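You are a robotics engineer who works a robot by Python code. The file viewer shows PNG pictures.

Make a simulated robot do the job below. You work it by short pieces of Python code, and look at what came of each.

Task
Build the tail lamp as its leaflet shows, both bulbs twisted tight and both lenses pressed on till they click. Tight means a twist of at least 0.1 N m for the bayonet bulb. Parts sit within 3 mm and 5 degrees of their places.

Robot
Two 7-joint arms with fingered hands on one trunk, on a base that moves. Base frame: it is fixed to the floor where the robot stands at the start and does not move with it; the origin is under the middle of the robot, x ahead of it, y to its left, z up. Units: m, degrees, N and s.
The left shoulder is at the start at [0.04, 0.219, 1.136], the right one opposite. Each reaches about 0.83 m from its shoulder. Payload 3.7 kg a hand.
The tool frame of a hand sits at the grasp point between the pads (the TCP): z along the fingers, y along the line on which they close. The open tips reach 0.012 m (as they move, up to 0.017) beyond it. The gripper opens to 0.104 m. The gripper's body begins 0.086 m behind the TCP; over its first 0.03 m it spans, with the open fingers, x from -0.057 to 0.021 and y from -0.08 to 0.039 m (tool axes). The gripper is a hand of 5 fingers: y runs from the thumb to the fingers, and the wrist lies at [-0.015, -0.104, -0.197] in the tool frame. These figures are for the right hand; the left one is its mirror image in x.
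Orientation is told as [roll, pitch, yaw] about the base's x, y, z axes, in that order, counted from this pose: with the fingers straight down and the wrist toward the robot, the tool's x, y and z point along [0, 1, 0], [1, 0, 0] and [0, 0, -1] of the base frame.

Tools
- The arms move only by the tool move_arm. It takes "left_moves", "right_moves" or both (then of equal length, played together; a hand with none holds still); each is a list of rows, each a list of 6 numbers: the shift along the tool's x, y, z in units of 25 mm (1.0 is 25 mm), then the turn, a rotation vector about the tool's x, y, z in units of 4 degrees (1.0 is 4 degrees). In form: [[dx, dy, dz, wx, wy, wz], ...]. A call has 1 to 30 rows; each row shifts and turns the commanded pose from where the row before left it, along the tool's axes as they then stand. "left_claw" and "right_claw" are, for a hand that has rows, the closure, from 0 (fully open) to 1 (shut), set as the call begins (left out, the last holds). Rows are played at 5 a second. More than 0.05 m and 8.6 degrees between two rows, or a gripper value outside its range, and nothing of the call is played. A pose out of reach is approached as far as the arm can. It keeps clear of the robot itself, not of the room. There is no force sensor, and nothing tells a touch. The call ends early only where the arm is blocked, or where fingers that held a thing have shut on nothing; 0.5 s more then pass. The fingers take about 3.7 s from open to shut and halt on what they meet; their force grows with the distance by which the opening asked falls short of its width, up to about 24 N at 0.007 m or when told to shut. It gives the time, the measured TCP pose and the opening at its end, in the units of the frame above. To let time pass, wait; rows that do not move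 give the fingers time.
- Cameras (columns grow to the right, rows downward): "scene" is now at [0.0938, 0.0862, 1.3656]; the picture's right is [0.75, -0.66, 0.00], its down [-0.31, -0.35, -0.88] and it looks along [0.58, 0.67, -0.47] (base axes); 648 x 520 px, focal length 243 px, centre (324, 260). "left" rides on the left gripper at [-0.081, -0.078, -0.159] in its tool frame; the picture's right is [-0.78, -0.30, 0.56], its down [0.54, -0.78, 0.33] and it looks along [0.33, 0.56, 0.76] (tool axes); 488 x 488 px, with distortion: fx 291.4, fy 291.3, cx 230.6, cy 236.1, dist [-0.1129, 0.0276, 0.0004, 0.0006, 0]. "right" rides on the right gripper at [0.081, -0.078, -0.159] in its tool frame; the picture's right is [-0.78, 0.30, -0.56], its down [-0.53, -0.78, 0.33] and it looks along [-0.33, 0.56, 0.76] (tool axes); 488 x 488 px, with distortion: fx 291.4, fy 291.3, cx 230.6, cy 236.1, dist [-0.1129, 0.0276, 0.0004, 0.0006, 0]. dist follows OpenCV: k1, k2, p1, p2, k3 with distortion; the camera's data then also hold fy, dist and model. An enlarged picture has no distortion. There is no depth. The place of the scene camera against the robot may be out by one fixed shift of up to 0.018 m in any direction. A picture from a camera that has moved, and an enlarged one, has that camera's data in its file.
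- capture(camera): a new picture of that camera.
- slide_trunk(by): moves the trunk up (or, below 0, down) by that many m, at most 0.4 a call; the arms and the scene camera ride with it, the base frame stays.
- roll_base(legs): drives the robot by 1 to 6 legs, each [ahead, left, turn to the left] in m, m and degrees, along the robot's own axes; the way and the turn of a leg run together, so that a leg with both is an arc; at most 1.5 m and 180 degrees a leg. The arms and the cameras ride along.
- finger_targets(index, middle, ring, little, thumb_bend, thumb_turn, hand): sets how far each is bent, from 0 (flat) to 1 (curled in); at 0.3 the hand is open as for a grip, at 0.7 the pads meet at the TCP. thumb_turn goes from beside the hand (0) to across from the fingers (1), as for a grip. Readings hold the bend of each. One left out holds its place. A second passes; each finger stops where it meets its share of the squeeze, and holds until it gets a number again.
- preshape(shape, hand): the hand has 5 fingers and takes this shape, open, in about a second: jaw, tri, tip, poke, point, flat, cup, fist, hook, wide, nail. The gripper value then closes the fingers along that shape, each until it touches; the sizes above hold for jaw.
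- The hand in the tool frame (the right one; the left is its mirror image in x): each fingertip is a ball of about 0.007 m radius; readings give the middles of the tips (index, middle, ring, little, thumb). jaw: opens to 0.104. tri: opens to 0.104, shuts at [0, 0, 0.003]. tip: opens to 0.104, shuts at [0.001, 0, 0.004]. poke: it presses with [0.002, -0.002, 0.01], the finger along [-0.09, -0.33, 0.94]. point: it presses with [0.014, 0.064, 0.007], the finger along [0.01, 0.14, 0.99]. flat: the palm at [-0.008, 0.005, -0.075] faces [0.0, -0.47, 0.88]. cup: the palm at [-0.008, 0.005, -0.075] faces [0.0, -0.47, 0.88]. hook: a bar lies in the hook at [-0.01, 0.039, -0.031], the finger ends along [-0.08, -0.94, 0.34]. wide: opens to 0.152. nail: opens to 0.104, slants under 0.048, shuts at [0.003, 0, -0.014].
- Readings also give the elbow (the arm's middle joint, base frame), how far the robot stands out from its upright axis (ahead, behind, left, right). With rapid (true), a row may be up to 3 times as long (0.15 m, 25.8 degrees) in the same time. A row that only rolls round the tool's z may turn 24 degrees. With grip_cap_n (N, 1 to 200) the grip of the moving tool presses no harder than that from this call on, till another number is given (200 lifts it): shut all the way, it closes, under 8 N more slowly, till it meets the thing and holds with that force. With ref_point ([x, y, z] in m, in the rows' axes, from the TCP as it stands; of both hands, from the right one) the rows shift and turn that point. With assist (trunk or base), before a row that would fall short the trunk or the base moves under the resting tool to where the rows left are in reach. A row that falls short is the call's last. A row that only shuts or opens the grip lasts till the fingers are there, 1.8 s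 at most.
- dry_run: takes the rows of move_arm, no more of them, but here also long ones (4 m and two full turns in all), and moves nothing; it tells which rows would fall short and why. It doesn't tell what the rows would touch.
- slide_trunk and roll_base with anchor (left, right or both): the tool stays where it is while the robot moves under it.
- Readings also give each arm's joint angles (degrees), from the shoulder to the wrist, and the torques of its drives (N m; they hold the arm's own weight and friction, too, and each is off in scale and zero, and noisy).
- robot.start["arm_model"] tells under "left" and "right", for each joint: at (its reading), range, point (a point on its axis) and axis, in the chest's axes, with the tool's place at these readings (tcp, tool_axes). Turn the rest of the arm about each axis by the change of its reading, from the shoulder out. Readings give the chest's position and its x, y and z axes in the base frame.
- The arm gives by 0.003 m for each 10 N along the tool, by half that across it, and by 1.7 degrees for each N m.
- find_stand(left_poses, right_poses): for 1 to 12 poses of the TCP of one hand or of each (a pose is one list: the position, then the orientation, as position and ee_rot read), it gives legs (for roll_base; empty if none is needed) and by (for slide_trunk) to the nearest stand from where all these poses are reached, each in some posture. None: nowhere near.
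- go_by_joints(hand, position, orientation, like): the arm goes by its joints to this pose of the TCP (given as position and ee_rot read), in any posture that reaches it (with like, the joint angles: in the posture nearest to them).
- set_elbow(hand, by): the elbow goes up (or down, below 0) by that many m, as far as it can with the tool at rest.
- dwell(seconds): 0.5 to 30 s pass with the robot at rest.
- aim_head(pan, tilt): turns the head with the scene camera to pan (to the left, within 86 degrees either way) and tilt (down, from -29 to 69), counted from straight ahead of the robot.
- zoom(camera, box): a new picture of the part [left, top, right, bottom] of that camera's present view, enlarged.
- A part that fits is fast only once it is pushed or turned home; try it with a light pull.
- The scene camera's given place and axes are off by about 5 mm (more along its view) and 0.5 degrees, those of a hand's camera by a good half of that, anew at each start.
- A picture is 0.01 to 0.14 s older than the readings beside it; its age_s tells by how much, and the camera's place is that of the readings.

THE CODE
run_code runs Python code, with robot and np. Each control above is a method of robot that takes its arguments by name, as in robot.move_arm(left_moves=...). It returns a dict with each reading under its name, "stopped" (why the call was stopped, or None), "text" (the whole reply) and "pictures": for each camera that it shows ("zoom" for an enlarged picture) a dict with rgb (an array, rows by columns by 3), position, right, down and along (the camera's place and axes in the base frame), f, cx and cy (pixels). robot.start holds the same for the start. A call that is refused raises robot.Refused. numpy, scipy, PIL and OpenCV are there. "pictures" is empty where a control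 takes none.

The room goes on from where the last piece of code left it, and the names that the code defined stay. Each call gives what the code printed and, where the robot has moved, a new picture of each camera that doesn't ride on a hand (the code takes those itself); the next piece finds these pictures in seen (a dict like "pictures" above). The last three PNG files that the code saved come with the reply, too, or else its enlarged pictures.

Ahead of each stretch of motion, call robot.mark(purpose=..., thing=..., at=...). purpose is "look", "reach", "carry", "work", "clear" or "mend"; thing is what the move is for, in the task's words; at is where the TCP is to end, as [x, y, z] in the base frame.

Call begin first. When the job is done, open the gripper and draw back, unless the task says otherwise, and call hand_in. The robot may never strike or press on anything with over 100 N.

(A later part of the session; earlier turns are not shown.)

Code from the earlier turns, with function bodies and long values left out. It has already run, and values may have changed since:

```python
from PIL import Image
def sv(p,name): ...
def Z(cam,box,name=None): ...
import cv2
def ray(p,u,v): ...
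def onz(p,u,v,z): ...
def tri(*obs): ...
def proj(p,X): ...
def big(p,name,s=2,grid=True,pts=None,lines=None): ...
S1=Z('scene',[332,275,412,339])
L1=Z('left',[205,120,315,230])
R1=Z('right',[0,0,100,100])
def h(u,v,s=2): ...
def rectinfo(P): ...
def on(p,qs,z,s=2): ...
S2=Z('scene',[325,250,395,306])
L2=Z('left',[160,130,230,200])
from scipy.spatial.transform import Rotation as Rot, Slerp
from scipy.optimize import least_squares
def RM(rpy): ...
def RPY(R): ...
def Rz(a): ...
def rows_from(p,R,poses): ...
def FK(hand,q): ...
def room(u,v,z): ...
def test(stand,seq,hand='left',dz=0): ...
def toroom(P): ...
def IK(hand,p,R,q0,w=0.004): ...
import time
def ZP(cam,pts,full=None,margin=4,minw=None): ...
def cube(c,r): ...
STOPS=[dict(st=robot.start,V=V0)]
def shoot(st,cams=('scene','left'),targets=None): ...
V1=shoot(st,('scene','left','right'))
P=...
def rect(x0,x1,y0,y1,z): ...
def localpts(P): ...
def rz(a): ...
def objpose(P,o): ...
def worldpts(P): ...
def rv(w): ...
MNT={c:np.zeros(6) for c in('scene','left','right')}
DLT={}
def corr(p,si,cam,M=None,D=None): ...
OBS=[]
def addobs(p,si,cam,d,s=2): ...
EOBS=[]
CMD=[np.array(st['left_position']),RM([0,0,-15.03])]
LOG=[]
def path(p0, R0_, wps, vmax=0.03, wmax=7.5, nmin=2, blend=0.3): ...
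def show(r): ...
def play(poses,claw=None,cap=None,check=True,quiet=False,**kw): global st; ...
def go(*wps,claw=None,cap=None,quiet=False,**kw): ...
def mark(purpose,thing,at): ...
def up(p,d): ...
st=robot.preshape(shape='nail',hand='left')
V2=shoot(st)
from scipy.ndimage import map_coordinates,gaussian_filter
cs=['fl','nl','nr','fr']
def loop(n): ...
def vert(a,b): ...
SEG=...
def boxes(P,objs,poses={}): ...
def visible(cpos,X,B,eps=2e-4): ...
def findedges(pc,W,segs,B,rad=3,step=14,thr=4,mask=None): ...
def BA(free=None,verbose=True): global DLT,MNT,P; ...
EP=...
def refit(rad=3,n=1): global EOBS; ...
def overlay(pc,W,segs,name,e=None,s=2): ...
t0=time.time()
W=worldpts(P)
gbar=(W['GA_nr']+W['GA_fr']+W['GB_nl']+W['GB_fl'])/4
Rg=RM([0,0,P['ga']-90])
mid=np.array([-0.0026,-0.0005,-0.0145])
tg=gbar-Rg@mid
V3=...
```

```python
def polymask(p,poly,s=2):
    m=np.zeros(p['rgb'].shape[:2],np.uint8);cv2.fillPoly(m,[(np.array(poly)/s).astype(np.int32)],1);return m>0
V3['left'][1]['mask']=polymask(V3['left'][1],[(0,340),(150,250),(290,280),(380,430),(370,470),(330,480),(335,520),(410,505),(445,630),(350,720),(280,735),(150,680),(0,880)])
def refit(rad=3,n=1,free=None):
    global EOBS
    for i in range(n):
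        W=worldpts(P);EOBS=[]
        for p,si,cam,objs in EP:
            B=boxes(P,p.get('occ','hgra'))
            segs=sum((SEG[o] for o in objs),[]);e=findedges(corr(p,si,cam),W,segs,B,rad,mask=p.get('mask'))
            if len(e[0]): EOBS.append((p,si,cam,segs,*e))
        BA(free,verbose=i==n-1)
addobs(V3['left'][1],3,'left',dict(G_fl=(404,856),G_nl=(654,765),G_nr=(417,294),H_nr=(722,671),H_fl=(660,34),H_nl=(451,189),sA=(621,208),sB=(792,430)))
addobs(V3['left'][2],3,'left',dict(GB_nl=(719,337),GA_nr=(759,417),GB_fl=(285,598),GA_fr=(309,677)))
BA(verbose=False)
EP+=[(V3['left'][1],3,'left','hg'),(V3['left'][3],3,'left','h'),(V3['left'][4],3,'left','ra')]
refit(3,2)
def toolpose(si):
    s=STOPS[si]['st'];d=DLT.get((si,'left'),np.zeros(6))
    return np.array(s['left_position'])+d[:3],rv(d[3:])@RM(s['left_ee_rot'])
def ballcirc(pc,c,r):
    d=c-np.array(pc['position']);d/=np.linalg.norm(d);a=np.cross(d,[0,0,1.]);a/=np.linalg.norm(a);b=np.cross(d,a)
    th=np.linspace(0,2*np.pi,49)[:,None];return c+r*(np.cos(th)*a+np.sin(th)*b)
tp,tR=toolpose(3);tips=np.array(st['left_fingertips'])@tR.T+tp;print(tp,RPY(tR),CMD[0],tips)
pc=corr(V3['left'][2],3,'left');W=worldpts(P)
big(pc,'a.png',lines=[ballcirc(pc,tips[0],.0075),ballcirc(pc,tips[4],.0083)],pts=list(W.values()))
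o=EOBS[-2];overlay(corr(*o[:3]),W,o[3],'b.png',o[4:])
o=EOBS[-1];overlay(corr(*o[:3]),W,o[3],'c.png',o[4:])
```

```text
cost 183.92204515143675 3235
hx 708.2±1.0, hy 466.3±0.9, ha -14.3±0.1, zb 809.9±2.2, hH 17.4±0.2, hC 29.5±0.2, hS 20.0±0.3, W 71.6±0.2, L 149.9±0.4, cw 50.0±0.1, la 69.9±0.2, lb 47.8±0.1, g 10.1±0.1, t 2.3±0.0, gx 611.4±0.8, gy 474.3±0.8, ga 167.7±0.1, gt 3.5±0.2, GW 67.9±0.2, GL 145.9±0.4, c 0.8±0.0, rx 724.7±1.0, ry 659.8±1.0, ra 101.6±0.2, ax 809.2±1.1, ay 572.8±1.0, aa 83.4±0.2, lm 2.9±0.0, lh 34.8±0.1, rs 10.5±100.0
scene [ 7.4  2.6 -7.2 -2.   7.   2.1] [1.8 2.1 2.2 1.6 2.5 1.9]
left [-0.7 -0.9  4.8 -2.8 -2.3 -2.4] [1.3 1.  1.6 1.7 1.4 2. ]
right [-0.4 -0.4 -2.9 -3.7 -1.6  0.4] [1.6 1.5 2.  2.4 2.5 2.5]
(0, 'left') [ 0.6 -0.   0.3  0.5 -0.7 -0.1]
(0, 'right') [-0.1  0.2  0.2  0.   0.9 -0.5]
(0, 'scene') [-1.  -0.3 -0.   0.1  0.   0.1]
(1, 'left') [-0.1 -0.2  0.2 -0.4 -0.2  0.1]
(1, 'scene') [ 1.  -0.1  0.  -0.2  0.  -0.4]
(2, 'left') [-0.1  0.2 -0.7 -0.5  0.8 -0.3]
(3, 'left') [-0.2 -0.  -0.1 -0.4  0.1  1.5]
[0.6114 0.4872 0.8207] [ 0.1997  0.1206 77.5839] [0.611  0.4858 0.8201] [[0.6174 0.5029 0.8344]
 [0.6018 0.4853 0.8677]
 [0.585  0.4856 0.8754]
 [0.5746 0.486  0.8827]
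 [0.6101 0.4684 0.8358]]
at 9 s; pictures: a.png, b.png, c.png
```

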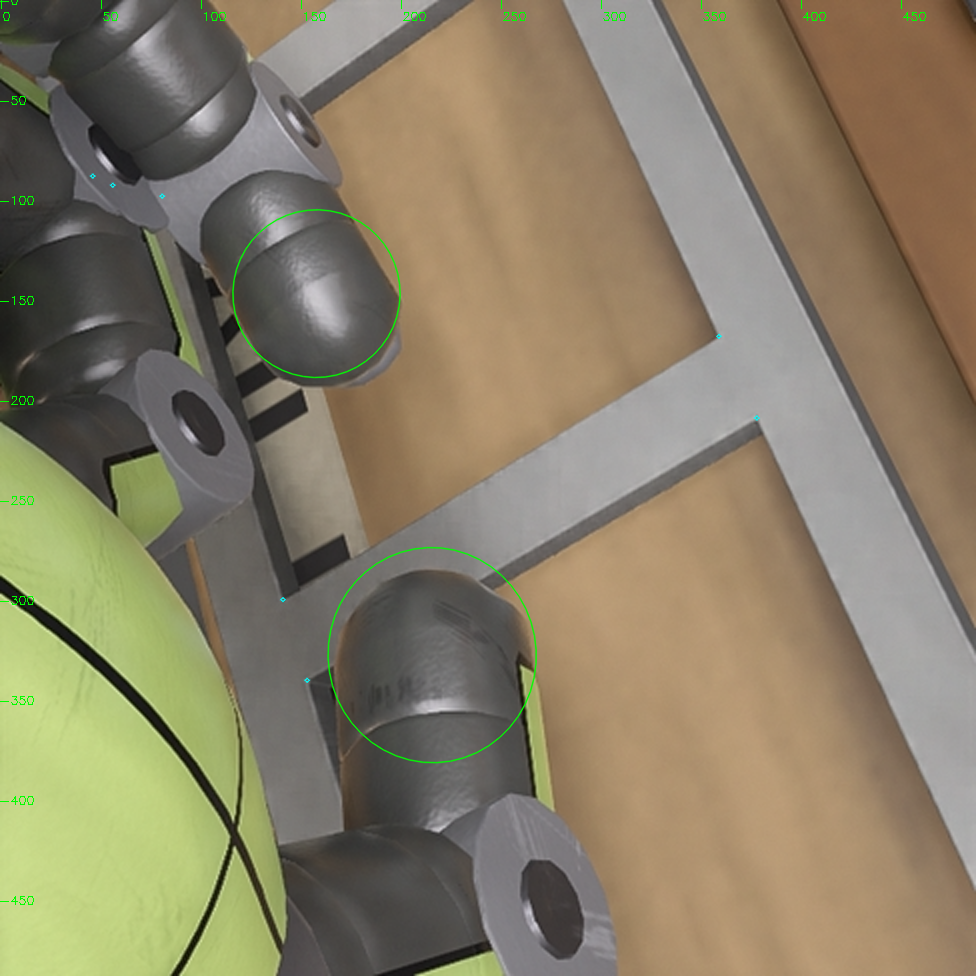

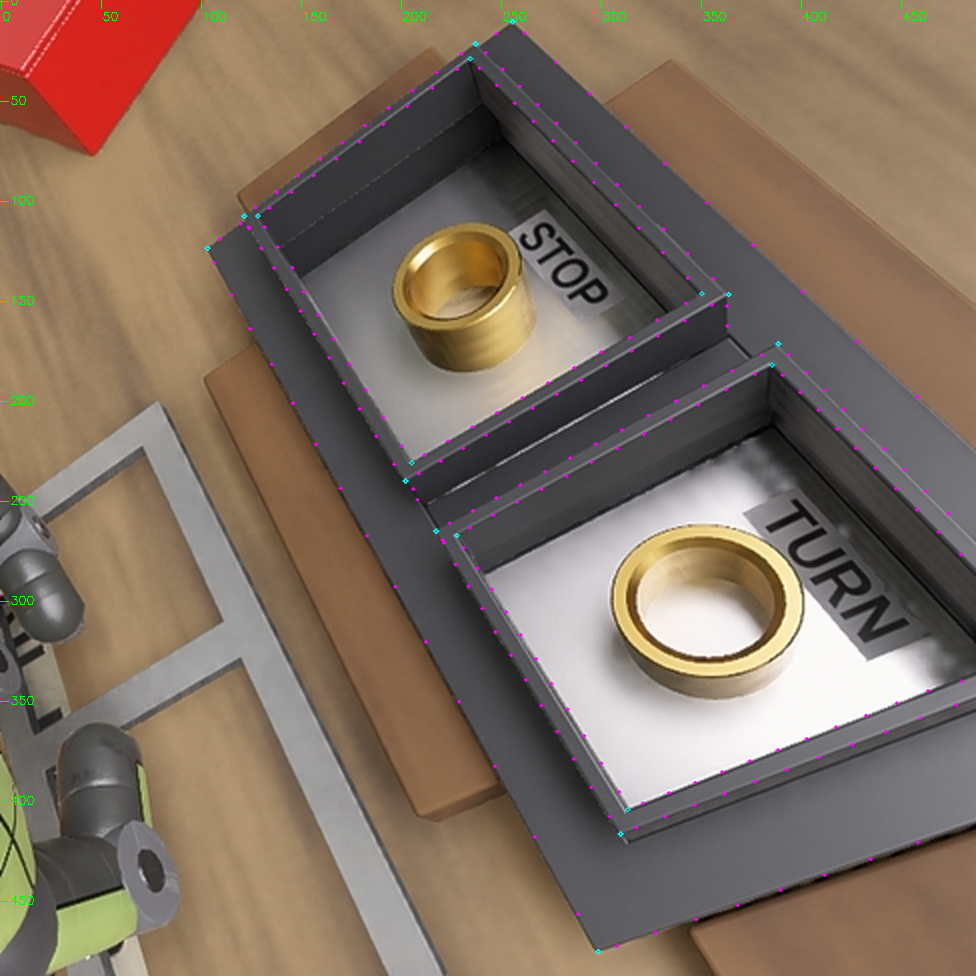

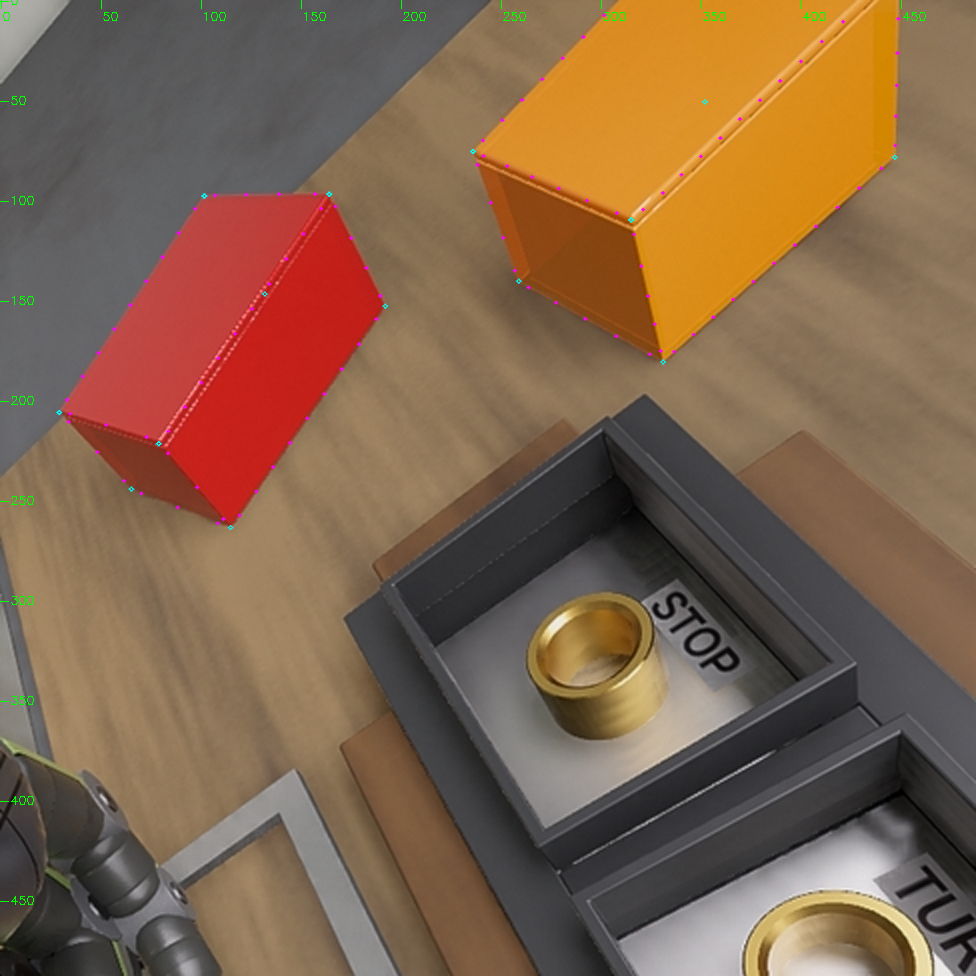

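```python
sz=ZP('scene',cube(gbar+[0,-.01,.02],.03),V3['scene'][0])
addobs(V3['scene'][1],3,'scene',dict(B_nr=(847,495),H_nr=(848,597),H_fr=(1054,416),Hb_nr=(843,651),G_fr=(88,524),G_fl=(599,975),G_nl=(820,755),GB_fl=(301,660),GA_fr=(331,686),GA_fl=(596,916),GA_nl=(761,751),Rb_nl=(95,131)))
BA(verbose=False)
sc_=corr(sz,3,'scene');tp,tR=toolpose(3);tips=np.array(st['left_fingertips'])@tR.T+tp
big(sc_,'a.png',lines=[ballcirc(sc_,tips[4],.0075),ballcirc(sc_,tips[3],.007)],pts=list(worldpts(P).values()))
s1=corr(V3['scene'][1],3,'scene');pc=corr(V3['left'][2],3,'left')
X,e=tri((s1,*h(456,580)),(pc,*h(430,665)));print(X,e,(X-tp)@tR)
# thumb knuckle
o1,d1=ray(s1,*h(499,661));o2,d2=ray(pc,*h(551,908))
for z in (.83,.835,.84,.845): print(z,(onz(s1,*h(499,661),z)-tp)@tR,(onz(pc,*h(551,908),z)-tp)@tR)
```

```text
[0.6088 0.4691 0.8346] [0.6, 0.6] [-0.0013 -0.0182 -0.0138]
0.83 [ 0.0038 -0.0344 -0.0092] [-0.0024 -0.0387 -0.0092]
0.835 [ 0.0069 -0.037  -0.0142] [-0.0049 -0.04   -0.0142]
0.84 [ 0.0099 -0.0396 -0.0192] [-0.0075 -0.0412 -0.0192]
0.845 [ 0.013  -0.0421 -0.0242] [-0.0101 -0.0424 -0.0242]
at 9 s; pictures: a.png
```

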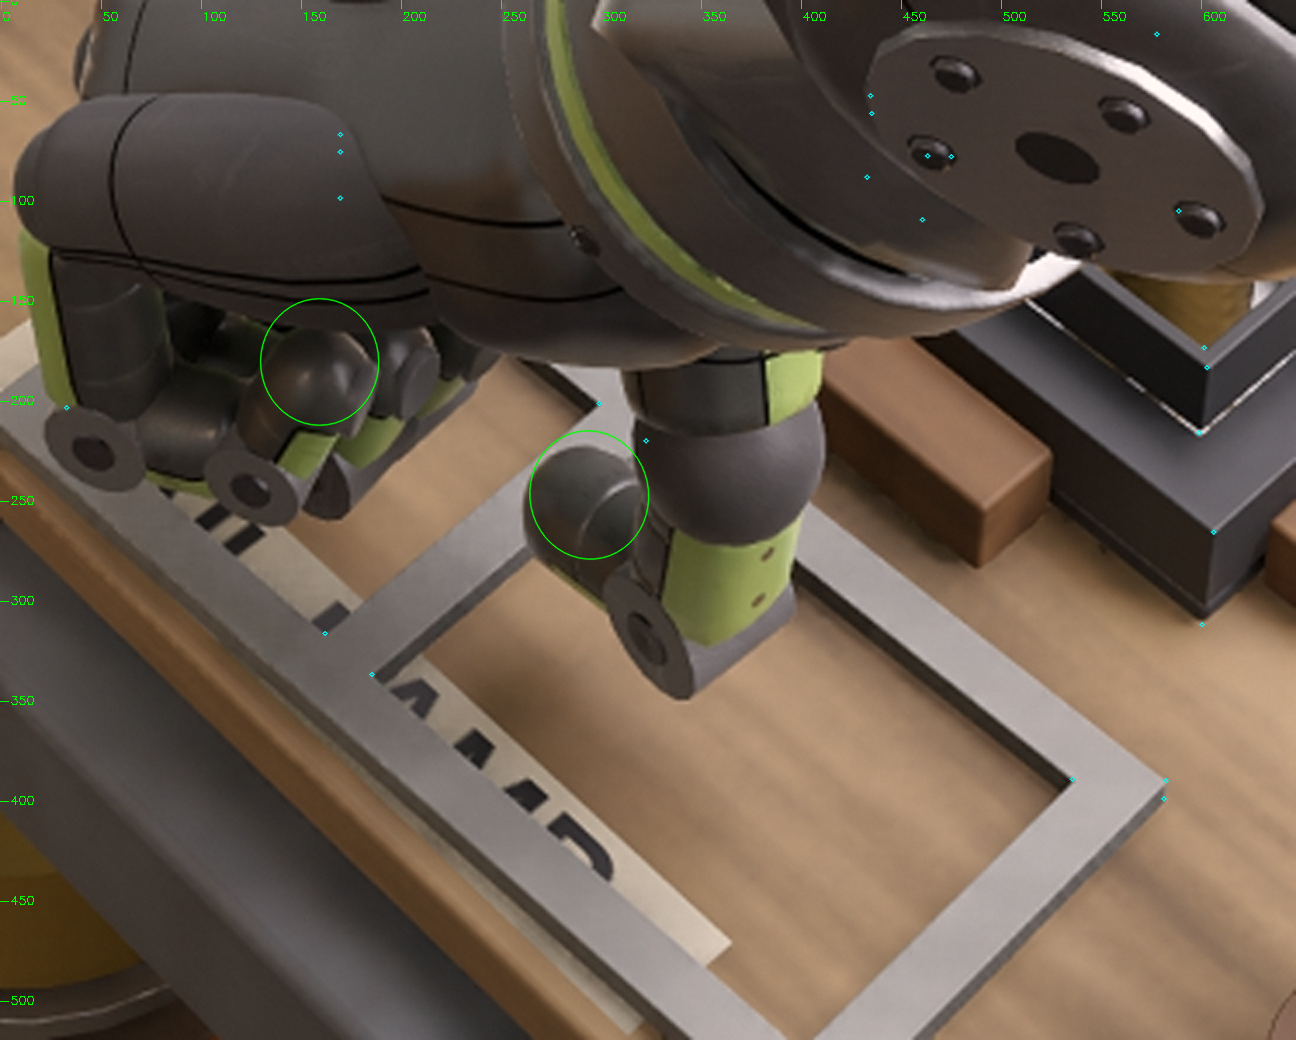

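```python
tg=np.array([0.6112,0.4857,0.8032])
mark('reach','gasket',tg)
go((tg,Rg),vmax=0.007)
V4=shoot(st,targets=[cube(room(.52,.62,.83),[.08,.08,.015]),cube(gbar,.025),cube(room(.565,.63,.83),[.035,.075,.01])])
def register(p,si,cam,objs='h',occ='hgra',rads=(8,5,3,2),prior=True,poses={}):
    # camera pose against the fixed model
    W=worldpts(P);B=boxes(P,occ,poses);segs=sum((SEG[o] for o in objs),[]);key=(si,cam)
    ps=p if isinstance(p,list) else [p]
    for rad in rads:
        E=[(q,*findedges(corr(q,si,cam),W,segs,B,rad,mask=q.get('mask'))) for q in ps]
        def f(x):
            r=[x/np.r_[[1.2]*3,[2]*3]]
            for q,idx,tt,uv,nn in E:
                if not len(idx): continue
                A=np.array([W[a] for a,b in segs])[idx];Bq=np.array([W[b] for a,b in segs])[idx]
                e=((proj(corr(q,si,cam,None,{key:x*1e-3}),A+(Bq-A)*tt[:,None])-uv)*nn).sum(1)/(0.25*rad)
                r.append(np.sign(e)*np.sqrt(np.log1p(e*e)))
            return np.concatenate(r)
        s=least_squares(f,DLT.get(key,np.zeros(6))*1e3);DLT[key]=s.x*1e-3
    print('reg',key,np.round(s.x,1),'n',len(s.fun),'med',round(float(np.median(np.abs(s.fun))),2))
    return segs,E
segs,E=register(V4['left'][3],4,'left')
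tp,tR=toolpose(4);print(tp,RPY(tR),tp-toolpose(3)[0],CMD[0]-LOG[-2][0])
W=worldpts(P)
overlay(corr(V4['left'][3],4,'left'),W,segs,'a.png',E[0][1:]);big(corr(V4['left'][2],4,'left'),'b.png',pts=list(W.values()));big(V4['scene'][2],'c.png')
```

```text
t 9.5 stopped None | pos [0.61, 0.4846, 0.8033] rot [0.2, 0.1, 77.4] gap 0.0198
  read-cmd mm [-1.2 -1.1  0.1] deg [-0.05  0.22 -0.34] chest z 1.1354
  q [-66.6, 133.4, 29.8, 108.3, 73.1, -77.3, 154.5] tau [9.67, 4.05, 3.97, -2.03, -0.33, -0.14, 0.08]
  bend [0.72, 0.93, 0.95, 0.96, 0.5, 1.0] tips [[-0.0025, 0.0167, -0.0138], [0.0091, -0.004, -0.047], [0.0256, -0.0073, -0.0546], [0.0359, -0.0092, -0.0619], [-0.0027, -0.0186, -0.0151]]
reg (4, 'left') [-0.4 -0.9 -1.7 -0.  -0.4  0.4] n 221 med 0.49
[0.6096 0.4837 0.8016] [ 0.1749  0.0967 77.4217] [-0.0018 -0.0035 -0.0191] [ 0.0002 -0.0001 -0.0169]
at 10 s; pictures: scene, a.png, b.png, c.png
```

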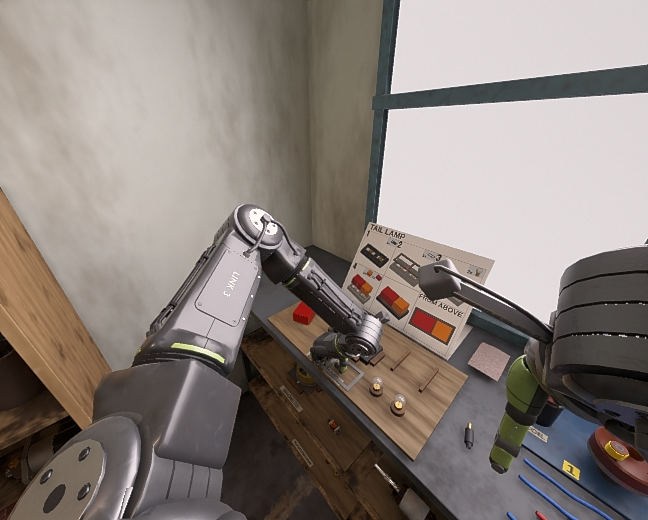

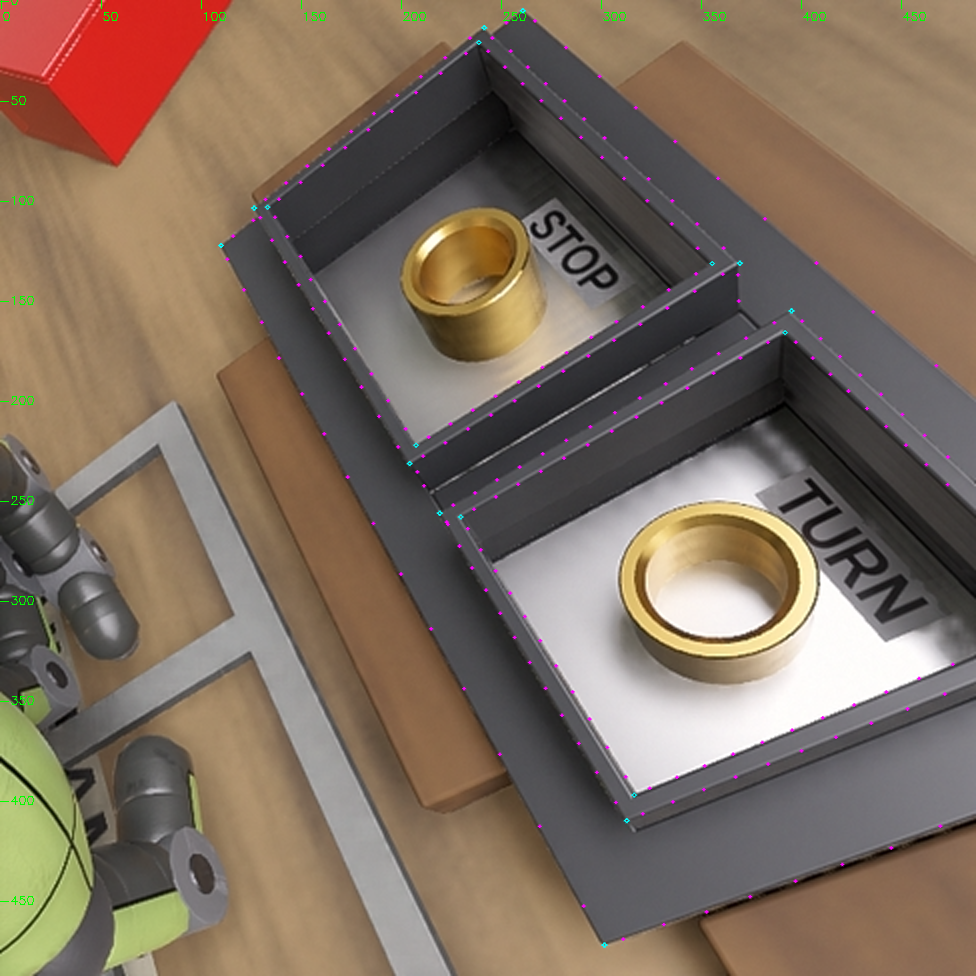

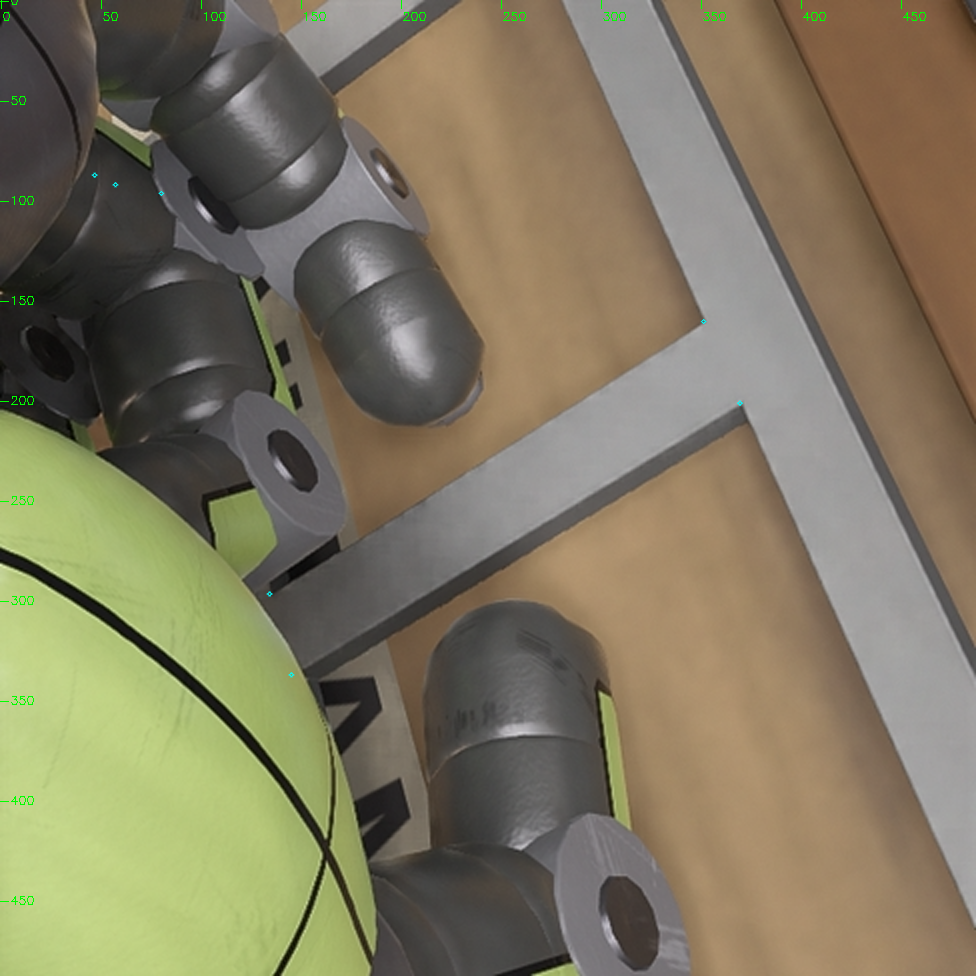

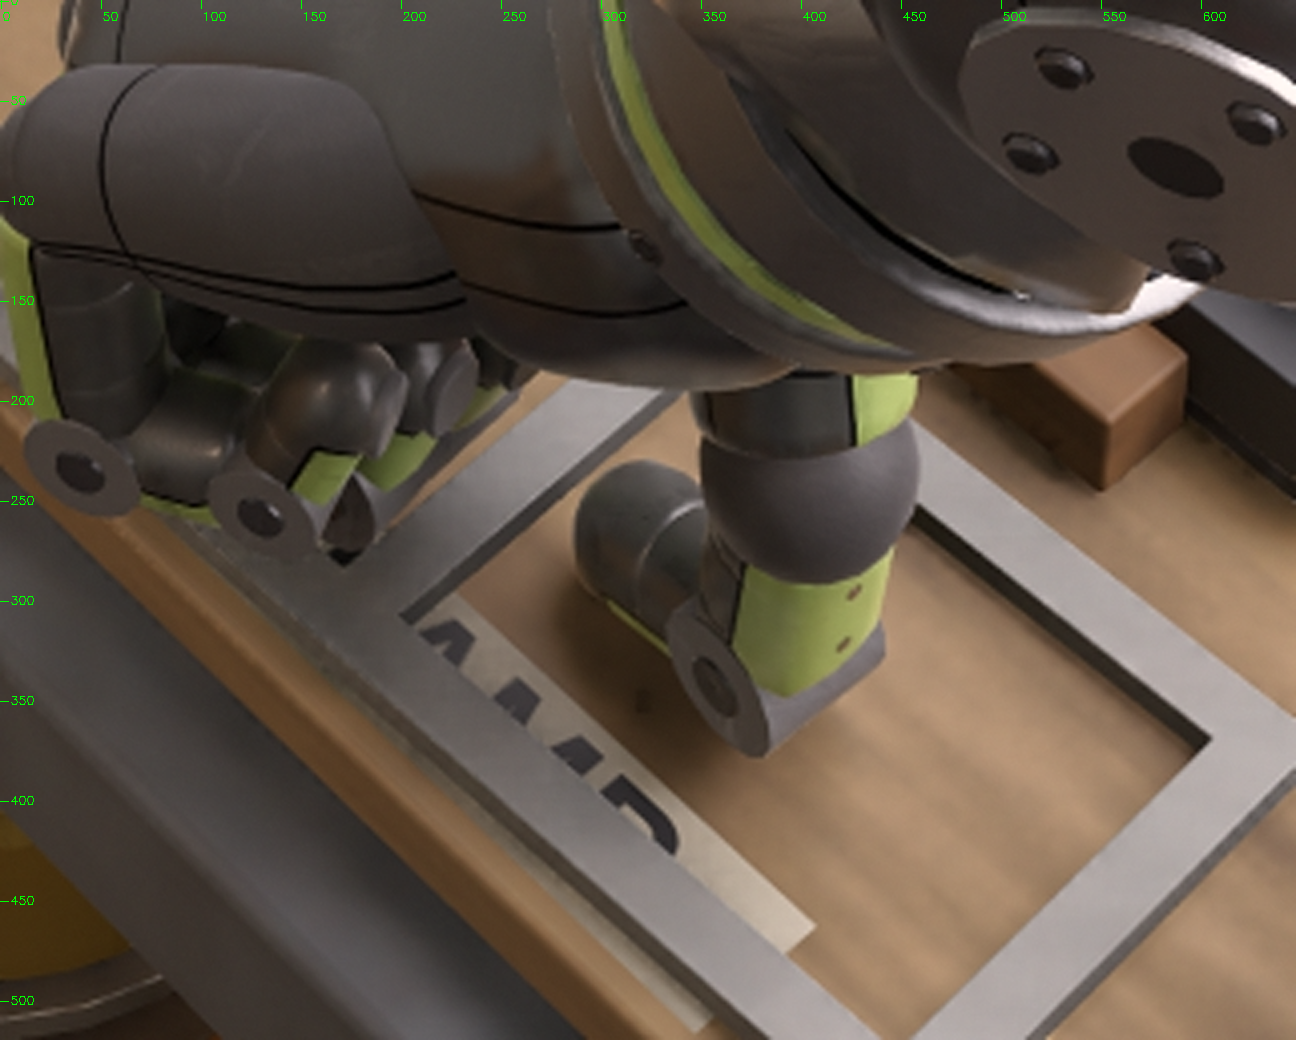

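```python
CH=np.mean([s['st']['chest position'] for s in STOPS[1:]],0);CA=np.mean([s['st']['chest axes'] for s in STOPS[1:]],0).T
def fkw(q): 
    t,R,_=FK('left',q);return CA@t+CH,CA@R
def Jw(q):
    q=np.array(q,float);t,R=fkw(q);J=[]
    for i in range(7):
        d=q.copy();d[i]+=0.01;t2,R2=fkw(d);J.append(np.r_[t2-t,Rot.from_matrix(R2@R.T).as_rotvec()]/np.radians(.01))
    return np.array(J).T
for i in range(1,5):
    s=STOPS[i]['st'];t,R=fkw(s['left_joint angles']);print(i,'fk',t,RPY(R),'vis',toolpose(i)[0],'d',(t-toolpose(i)[0])*1e3,'read',s['left_position'],s['chest position'],s['robot x, y, heading'],s['right_position'])
print(Jw(st['left_joint angles'])[:3])
print(np.array(STOPS[4]['st']['left_joint torques'])-STOPS[3]['st']['left_joint torques'])
r=robot.capture(camera='left');print(r.keys())
print(st['text'])
```

```text
1 fk [0.5847 0.5512 1.0598] [ -0.0545   0.0657 -15.1604] vis [0.5859 0.5558 1.0579] d [-1.2028 -4.5695  1.8619] read [0.586, 0.556, 1.0577] [0.1122, 0.2101, 1.1358] [0.1132, 0.2087, -15.1] [0.4681, 0.1643, 1.0939]
2 fk [0.5995 0.508  0.948 ] [ 0.3504  0.1198 39.8539] vis [0.6001 0.5085 0.9463] d [-0.6559 -0.5623  1.731 ] read [0.6002, 0.5083, 0.9469] [0.1117, 0.2108, 1.1352] [0.1132, 0.2088, -15.1] [0.4682, 0.1633, 1.0949]
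3 fk [0.6098 0.4845 0.8225] [ 0.2152  0.1857 77.4961] vis [0.6114 0.4872 0.8207] d [-1.5414 -2.6198  1.8199] read [0.6116, 0.4872, 0.8208] [0.113, 0.2088, 1.1354] [0.1132, 0.2088, -15.1] [0.4682, 0.1636, 1.0948]
4 fk [0.6099 0.484  0.8064] [ 0.1411  0.0561 77.4227] vis [0.6096 0.4837 0.8016] d [0.3217 0.2828 4.8394] read [0.61, 0.4846, 0.8033] [0.113, 0.2086, 1.1354] [0.1132, 0.2088, -15.1] [0.4683, 0.1633, 1.0949]
[[ 0.3182  0.1035  0.1974 -0.3319 -0.1976  0.0527  0.0371]
 [-0.0861 -0.244  -0.3731 -0.1836 -0.03   -0.1983  0.004 ]
 [ 0.3695  0.0707  0.1561 -0.0757 -0.0519 -0.0891  0.0089]]
[-1.73  0.06 -0.1  -0.14  0.01  0.4   0.08]
dict_keys(['stopped', 'text', 'taken', 'pictures'])
time_s: 9.5
left_position: [0.61, 0.4846, 0.8033]
left_ee_rot: [0.2, 0.1, 77.4]
left_finger_gap: 0.0198
left_shape: nail
left_bend: [0.72, 0.93, 0.95, 0.96, 0.5, 1.0]
left_fingertips: [[-0.0025, 0.0167, -0.0138], [0.0091, -0.004, -0.047], [0.0256, -0.0073, -0.0546], [0.0359, -0.0092, -0.0619], [-0.0027, -0.0186, -0.0151]]
left_joint angles: [-66.6, 133.4, 29.8, 108.3, 73.1, -77.3, 154.5]
left_joint torques: [9.67, 4.05, 3.97, -2.03, -0.33, -0.14, 0.08]
left_elbow: [0.4688, 0.5706, 1.2102]
right_position: [0.4683, 0.1633, 1.0949]
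right_ee_rot: [-0.1, 0.3, -15.1]
right_finger_gap: 0.1036
right_shape: jaw
right_bend: [0.3, 0.3, 0.3, 0.3, 0.3, 0.97]
right_fingertips: [[0.0051, 0.0581, 0.0025], [-0.0107, 0.0592, 0.0041], [-0.0281, 0.0595, 0.0007], [-0.0436, 0.0567, -0.0193], [0.0007, -0.0595, 0.0018]]
right_joint angles: [114.2, 8.8, -79.1, 114.4, -98.1, 103.2, -76.6]
right_joint torques: [12.93, 1.64, 5.21, -2.67, -0.69, 0.24, 0.03]
right_elbow: [0.3601, -0.1171, 1.269]
left joints allow a turn about the tool's z of: [200.0, -40.0]
trunk travel left (down, up): [-0.373, 0.098]
robot x, y, heading: [0.1132, 0.2088, -15.1]
stands out: [0.451, 0.36, 0.524, 0.311]
chest position: [0.113, 0.2086, 1.1354]
chest axes: [[0.9653, -0.2612, -0.0019], [0.2612, 0.9653, -0.0016], [0.0022, 0.0011, 1.0]]
head pan, tilt: [48.9, 27.8]
at 10 s; pictures: none, as the robot has not moved
```

```python
mark('reach','gasket',CMD[0])
play([(CMD[0],CMD[1])],claw=1.0,cap=5)
V5=shoot(st,cams=('left',),targets=[cube(room(.52,.62,.83),[.08,.08,.015]),cube(gbar,.025),cube(room(.565,.63,.83),[.035,.075,.01])])
segs,E=register(V5['left'][3],5,'left');print(toolpose(5)[0])
big(corr(V5['left'][2],5,'left'),'b.png',pts=list(W.values()))
```

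```text
t 11.0 stopped None | pos [0.6098, 0.4846, 0.8034] rot [0.2, 0.1, 77.4] gap 0.0045
  read-cmd mm [-1.4 -1.1  0.2] deg [-0.05  0.22 -0.34] chest z 1.1354
  q [-66.6, 133.4, 29.8, 108.3, 73.1, -77.2, 154.5] tau [10.65, 3.74, 3.43, -1.44, -0.25, -0.29, 0.06]
  bend [0.75, 0.96, 0.98, 0.99, 0.5, 1.0] tips [[-0.0042, 0.0065, -0.0139], [0.0095, -0.0039, -0.0507], [0.0253, -0.0071, -0.0581], [0.0355, -0.0088, -0.0652], [-0.0023, -0.0122, -0.0149]]
reg (5, 'left') [-0.4 -0.9 -1.7  0.4 -0.5  0.5] n 220 med 0.49
[0.6094 0.4837 0.8017]
at 11 s; pictures: scene, b.png
```

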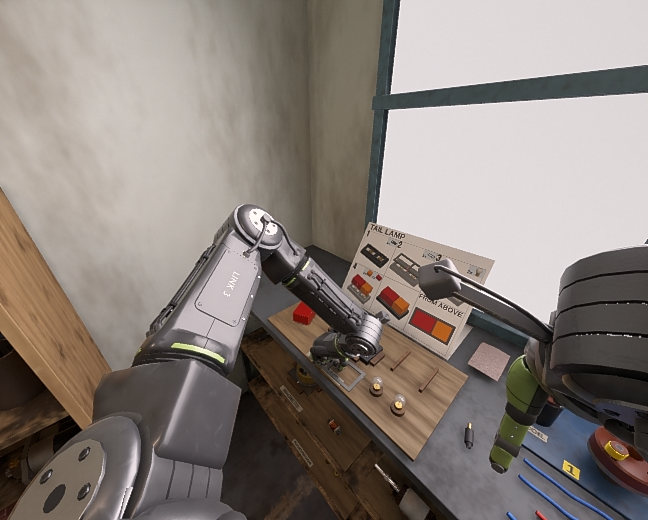

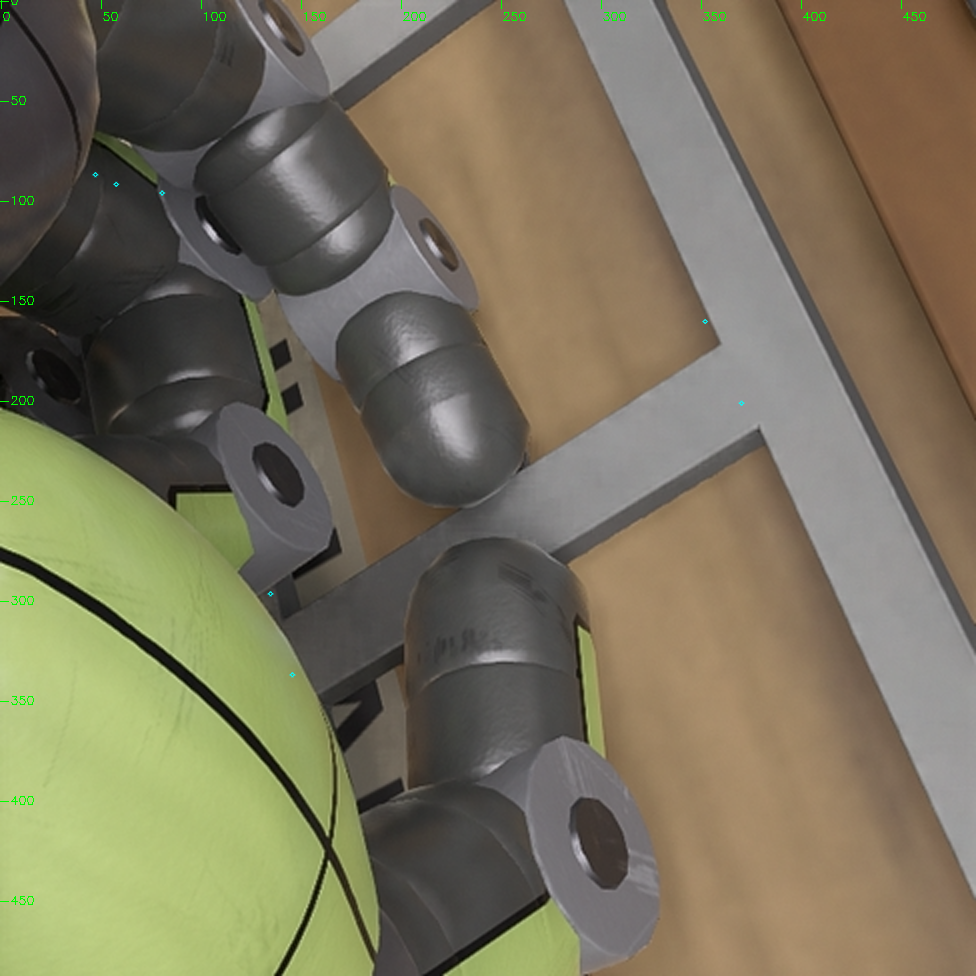

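```python
W=worldpts(P);hbar=(W['A_nr']+W['A_fr']+W['B_nl']+W['B_fl'])/4;print(hbar)
mark('carry','gasket',up(hbar,-.005))
go((up(CMD[0],.048),Rg),vmax=0.008)
V6=shoot(st,targets=[cube(up(gbar,.048)+[0,-.01,0],[.04,.075,.005]),cube(up(gbar,.048),.025),cube(room(.565,.63,.83),[.035,.075,.01])])
segs,E=register(V6['left'][3],6,'left');print(toolpose(6)[0])
big(V6['left'][1],'a.png');big(V6['left'][2],'b.png');big(V6['scene'][1],'c.png')
```

```text
[0.7055 0.4556 0.8394]
t 13.0 stopped None | pos [0.6097, 0.4856, 0.8522] rot [0.2, 0.1, 77.4] gap 0.0037
  read-cmd mm [-1.5 -0.1  1. ] deg [-0.05  0.22 -0.34] chest z 1.1354
  q [-58.6, 131.2, 29.7, 111.6, 76.6, -81.6, 150.6] tau [10.43, 4.03, 4.15, -1.93, -0.36, -0.57, 0.04]
  bend [0.75, 0.99, 1.0, 1.0, 0.5, 1.0] tips [[-0.0042, 0.0065, -0.0139], [0.0095, -0.004, -0.0571], [0.0245, -0.0039, -0.0641], [0.0374, -0.0062, -0.0695], [-0.0023, -0.0122, -0.0149]]
reg (6, 'left') [ 0.2 -1.1 -0.2 -0.5 -1.5  0.4] n 240 med 0.57
[0.6099 0.4845 0.852 ]
at 13 s; pictures: scene, a.png, b.png, c.png
```

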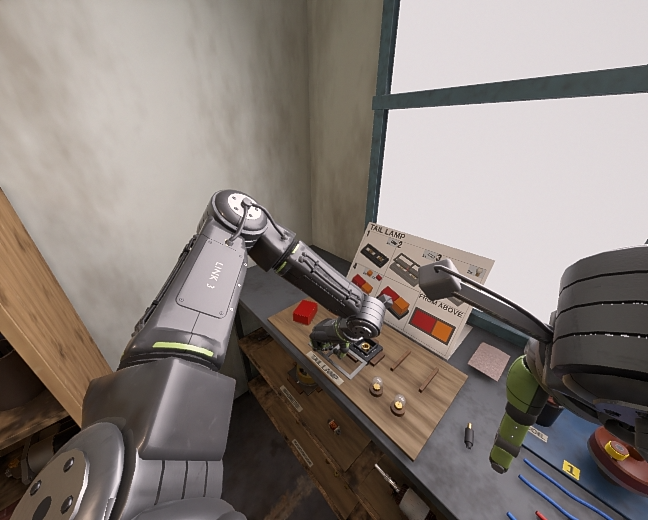

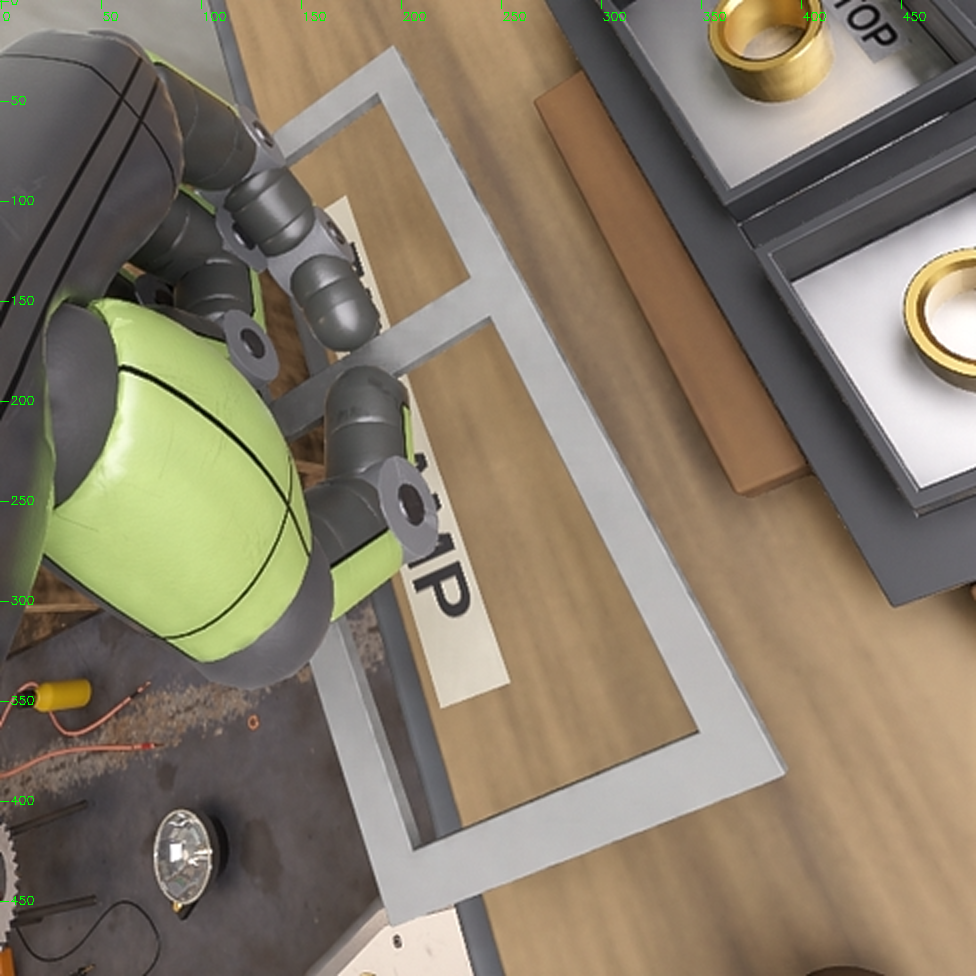

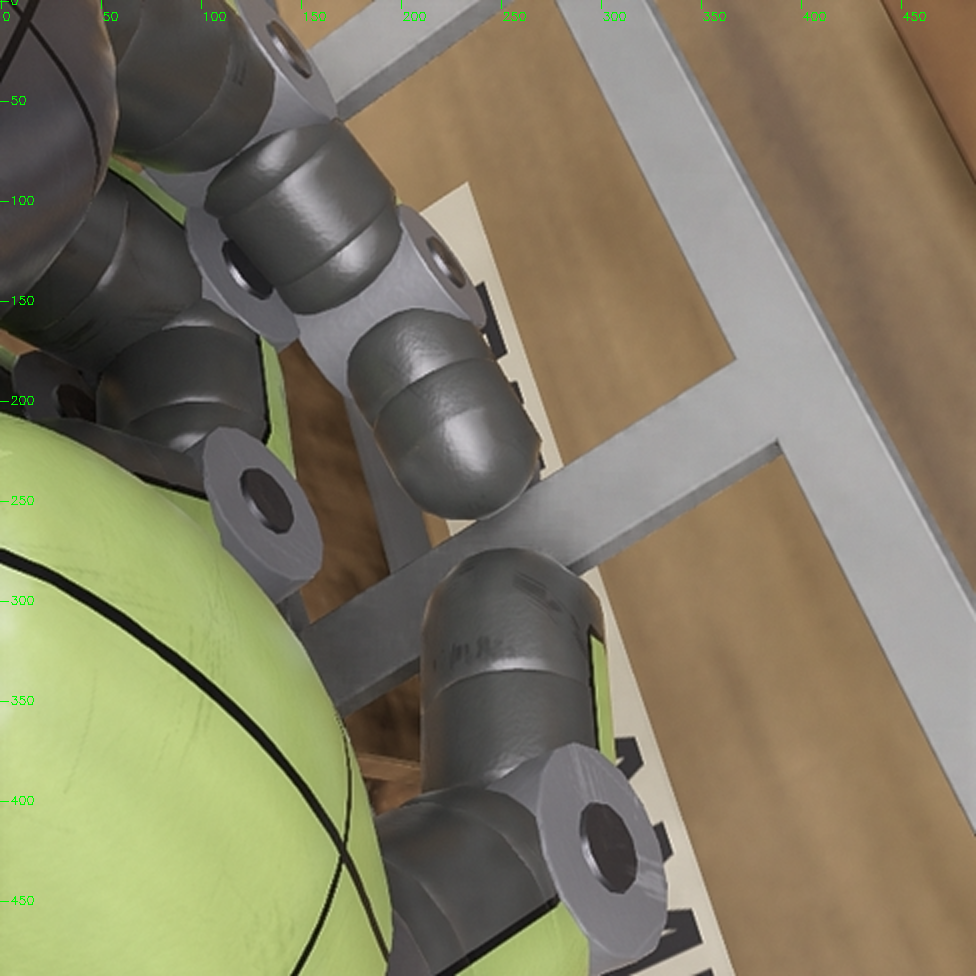

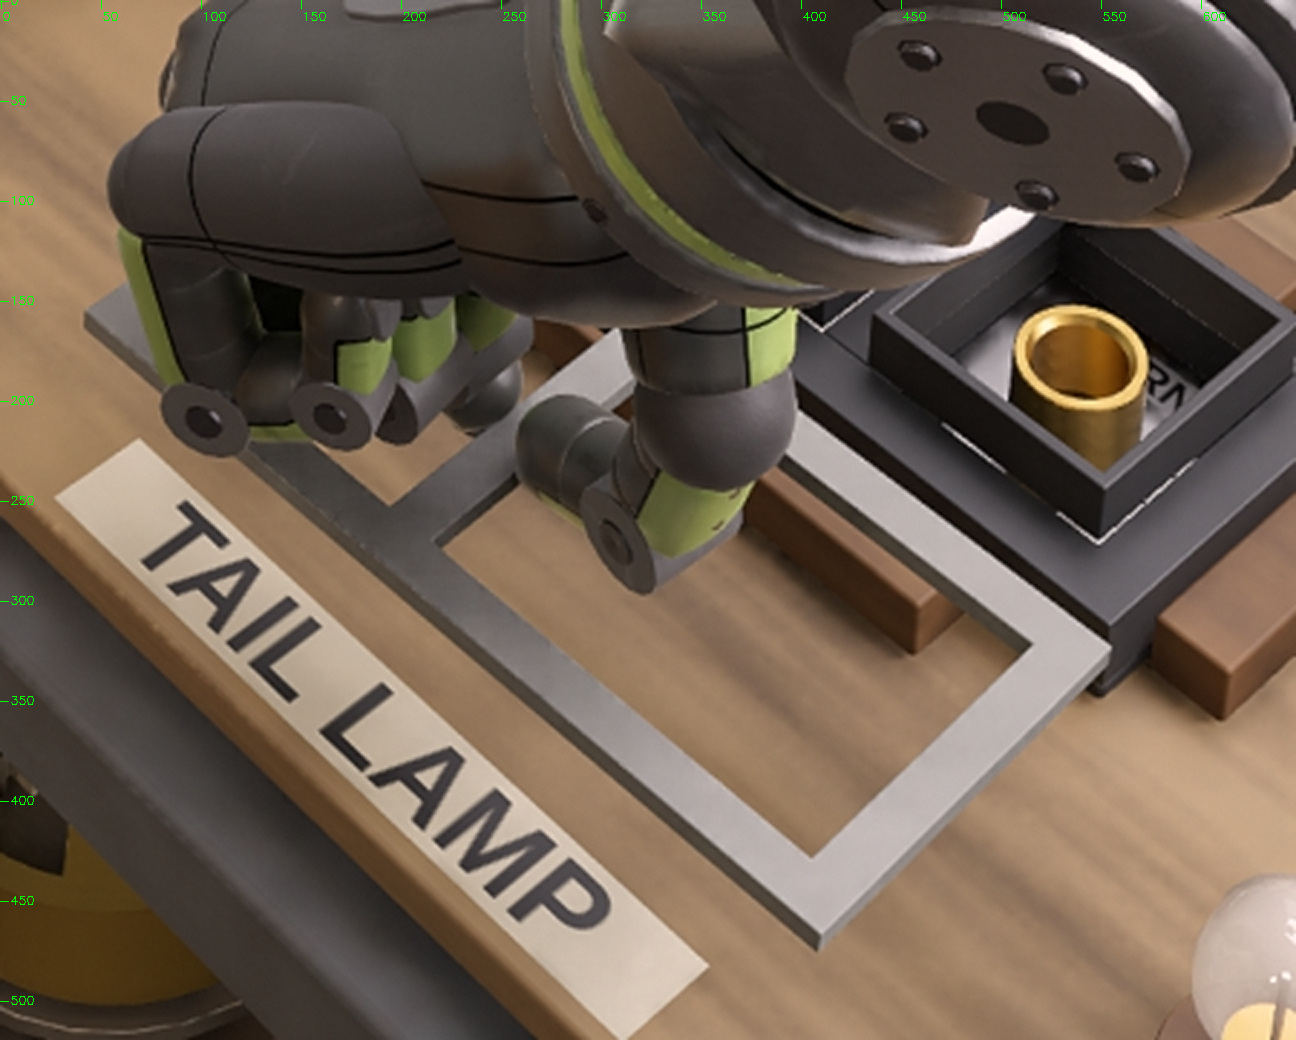

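```python
def fitobj(pcs,o,pose,rads=(8,5,3,2),occ='',segs=None,poses={},prior=(30,100)):
    D=localpts(P)[o];names=list(D);X=np.array([D[k] for k in names],float);segs=segs or SEG[o]
    ia=np.array([names.index(a) for a,b in segs]);ib=np.array([names.index(b) for a,b in segs]);t,R=pose
    for rad in rads:
        W=dict(zip(names,X@R.T+t));B=boxes(P,o+occ,{**poses,o:(t,R)})
        E=[(q,*findedges(q,W,segs,B,rad,mask=q.get('mask'))) for q in pcs]
        def f(x):
            Y=X@(rv(x[3:]*1e-3)@R).T+t+x[:3]*1e-3;r=[x/np.repeat(prior,3)]
            for q,idx,tt,uv,nn in E:
                if not len(idx): continue
                A=Y[ia[idx]];Bq=Y[ib[idx]]
                e=((proj(q,A+(Bq-A)*tt[:,None])-uv)*nn).sum(1)/(0.25*rad);r.append(np.sign(e)*np.sqrt(np.log1p(e*e)))
            return np.concatenate(r)
        s=least_squares(f,np.zeros(6));t=t+s.x[:3]*1e-3;R=rv(s.x[3:]*1e-3)@R
    print('fit',o,t,np.round(Rot.from_matrix(R).as_euler('xyz',degrees=True),2),'n',len(s.fun),'med',round(float(np.median(np.abs(s.fun))),2))
    return (t,R),dict(zip(names,X@R.T+t)),E
def inhand(pose,tp): return (pose[0]-tp[0])@tp[1],tp[1].T@pose[1]
def compose(tp,rel): return tp[0]+tp[1]@rel[0],tp[1]@rel[1]
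def toolfor(pose,rel):
    R=pose[1]@rel[1].T;return pose[0]-R@rel[0],R
def normpoly(p,poly,s=2): return (np.array(poly)/s-[p['cx'],p['cy']])/p['f']
def setmask(p,npolys):
    m=np.zeros(p['rgb'].shape[:2],np.uint8)
    for n in npolys: cv2.fillPoly(m,[(n*p['f']+[p['cx'],p['cy']]).astype(np.int32)],1)
    p['mask']=m>0;return p
NAILM=[normpoly(V6['left'][1],[(-900,500),(0,35),(80,20),(160,45),(265,100),(290,165),(345,220),(390,320),(370,355),(405,375),(420,450),(448,520),(425,565),(340,625),(300,690),(220,700),(40,575),(-200,1500),(-900,1500)])]
t,R=objpose(P,'g');g0=(t+toolpose(6)[0]-toolpose(5)[0]+R@[0,.0025,0],R)
pc=corr(setmask(V6['left'][1],NAILM),6,'left')
gp,Wg,E=fitobj([pc],'g',g0);overlay(pc,Wg,SEG['g'],'a.png',E[0][1:])
grel=inhand(gp,toolpose(6));print(grel)
th,Rh=objpose(P,'h');tgt=toolfor((up(th,P['hC']+.015),Rh),grel);print(tgt[0],RPY(tgt[1]))
ps=path(*CMD,[((CMD[0]+tgt[0])/2+[0,0,.008],RM([0,0,-13])),tgt],wmax=6.5)
print(len(ps),robot.dry_run(left_moves=rows_from(*CMD,ps[1::2]+[ps[-1]]))['text'])
```

```text
fit g [0.6111 0.4716 0.8551] [ -3.13  -2.96 169.33] n 90 med 0.19
(array([-0.004 , -0.0123, -0.003 ]), array([[ 0.9982, -0.0305, -0.0515],
       [-0.0333, -0.9979, -0.0548],
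       [-0.0497,  0.0564, -0.9972]]))
[0.7085 0.4536 0.8505] [  -2.9538    3.14   -106.1759]
31 left hand would fall short: row 15, 16 (row 15: joint 1, 2 at its end (1 is at the shoulder); short by 0.006 m and 8.0 degrees; another posture of the arm reaches the last pose; with assist the robot looks for a place from which the rows are in reach)
left fingertips at the last pose, as now bent (base frame): [[0.702, 0.447, 0.865], [0.719, 0.451, 0.908], [0.735, 0.447, 0.914], [0.747, 0.445, 0.918], [0.709, 0.465, 0.867]]
at 13 s; pictures: scene, a.png
```

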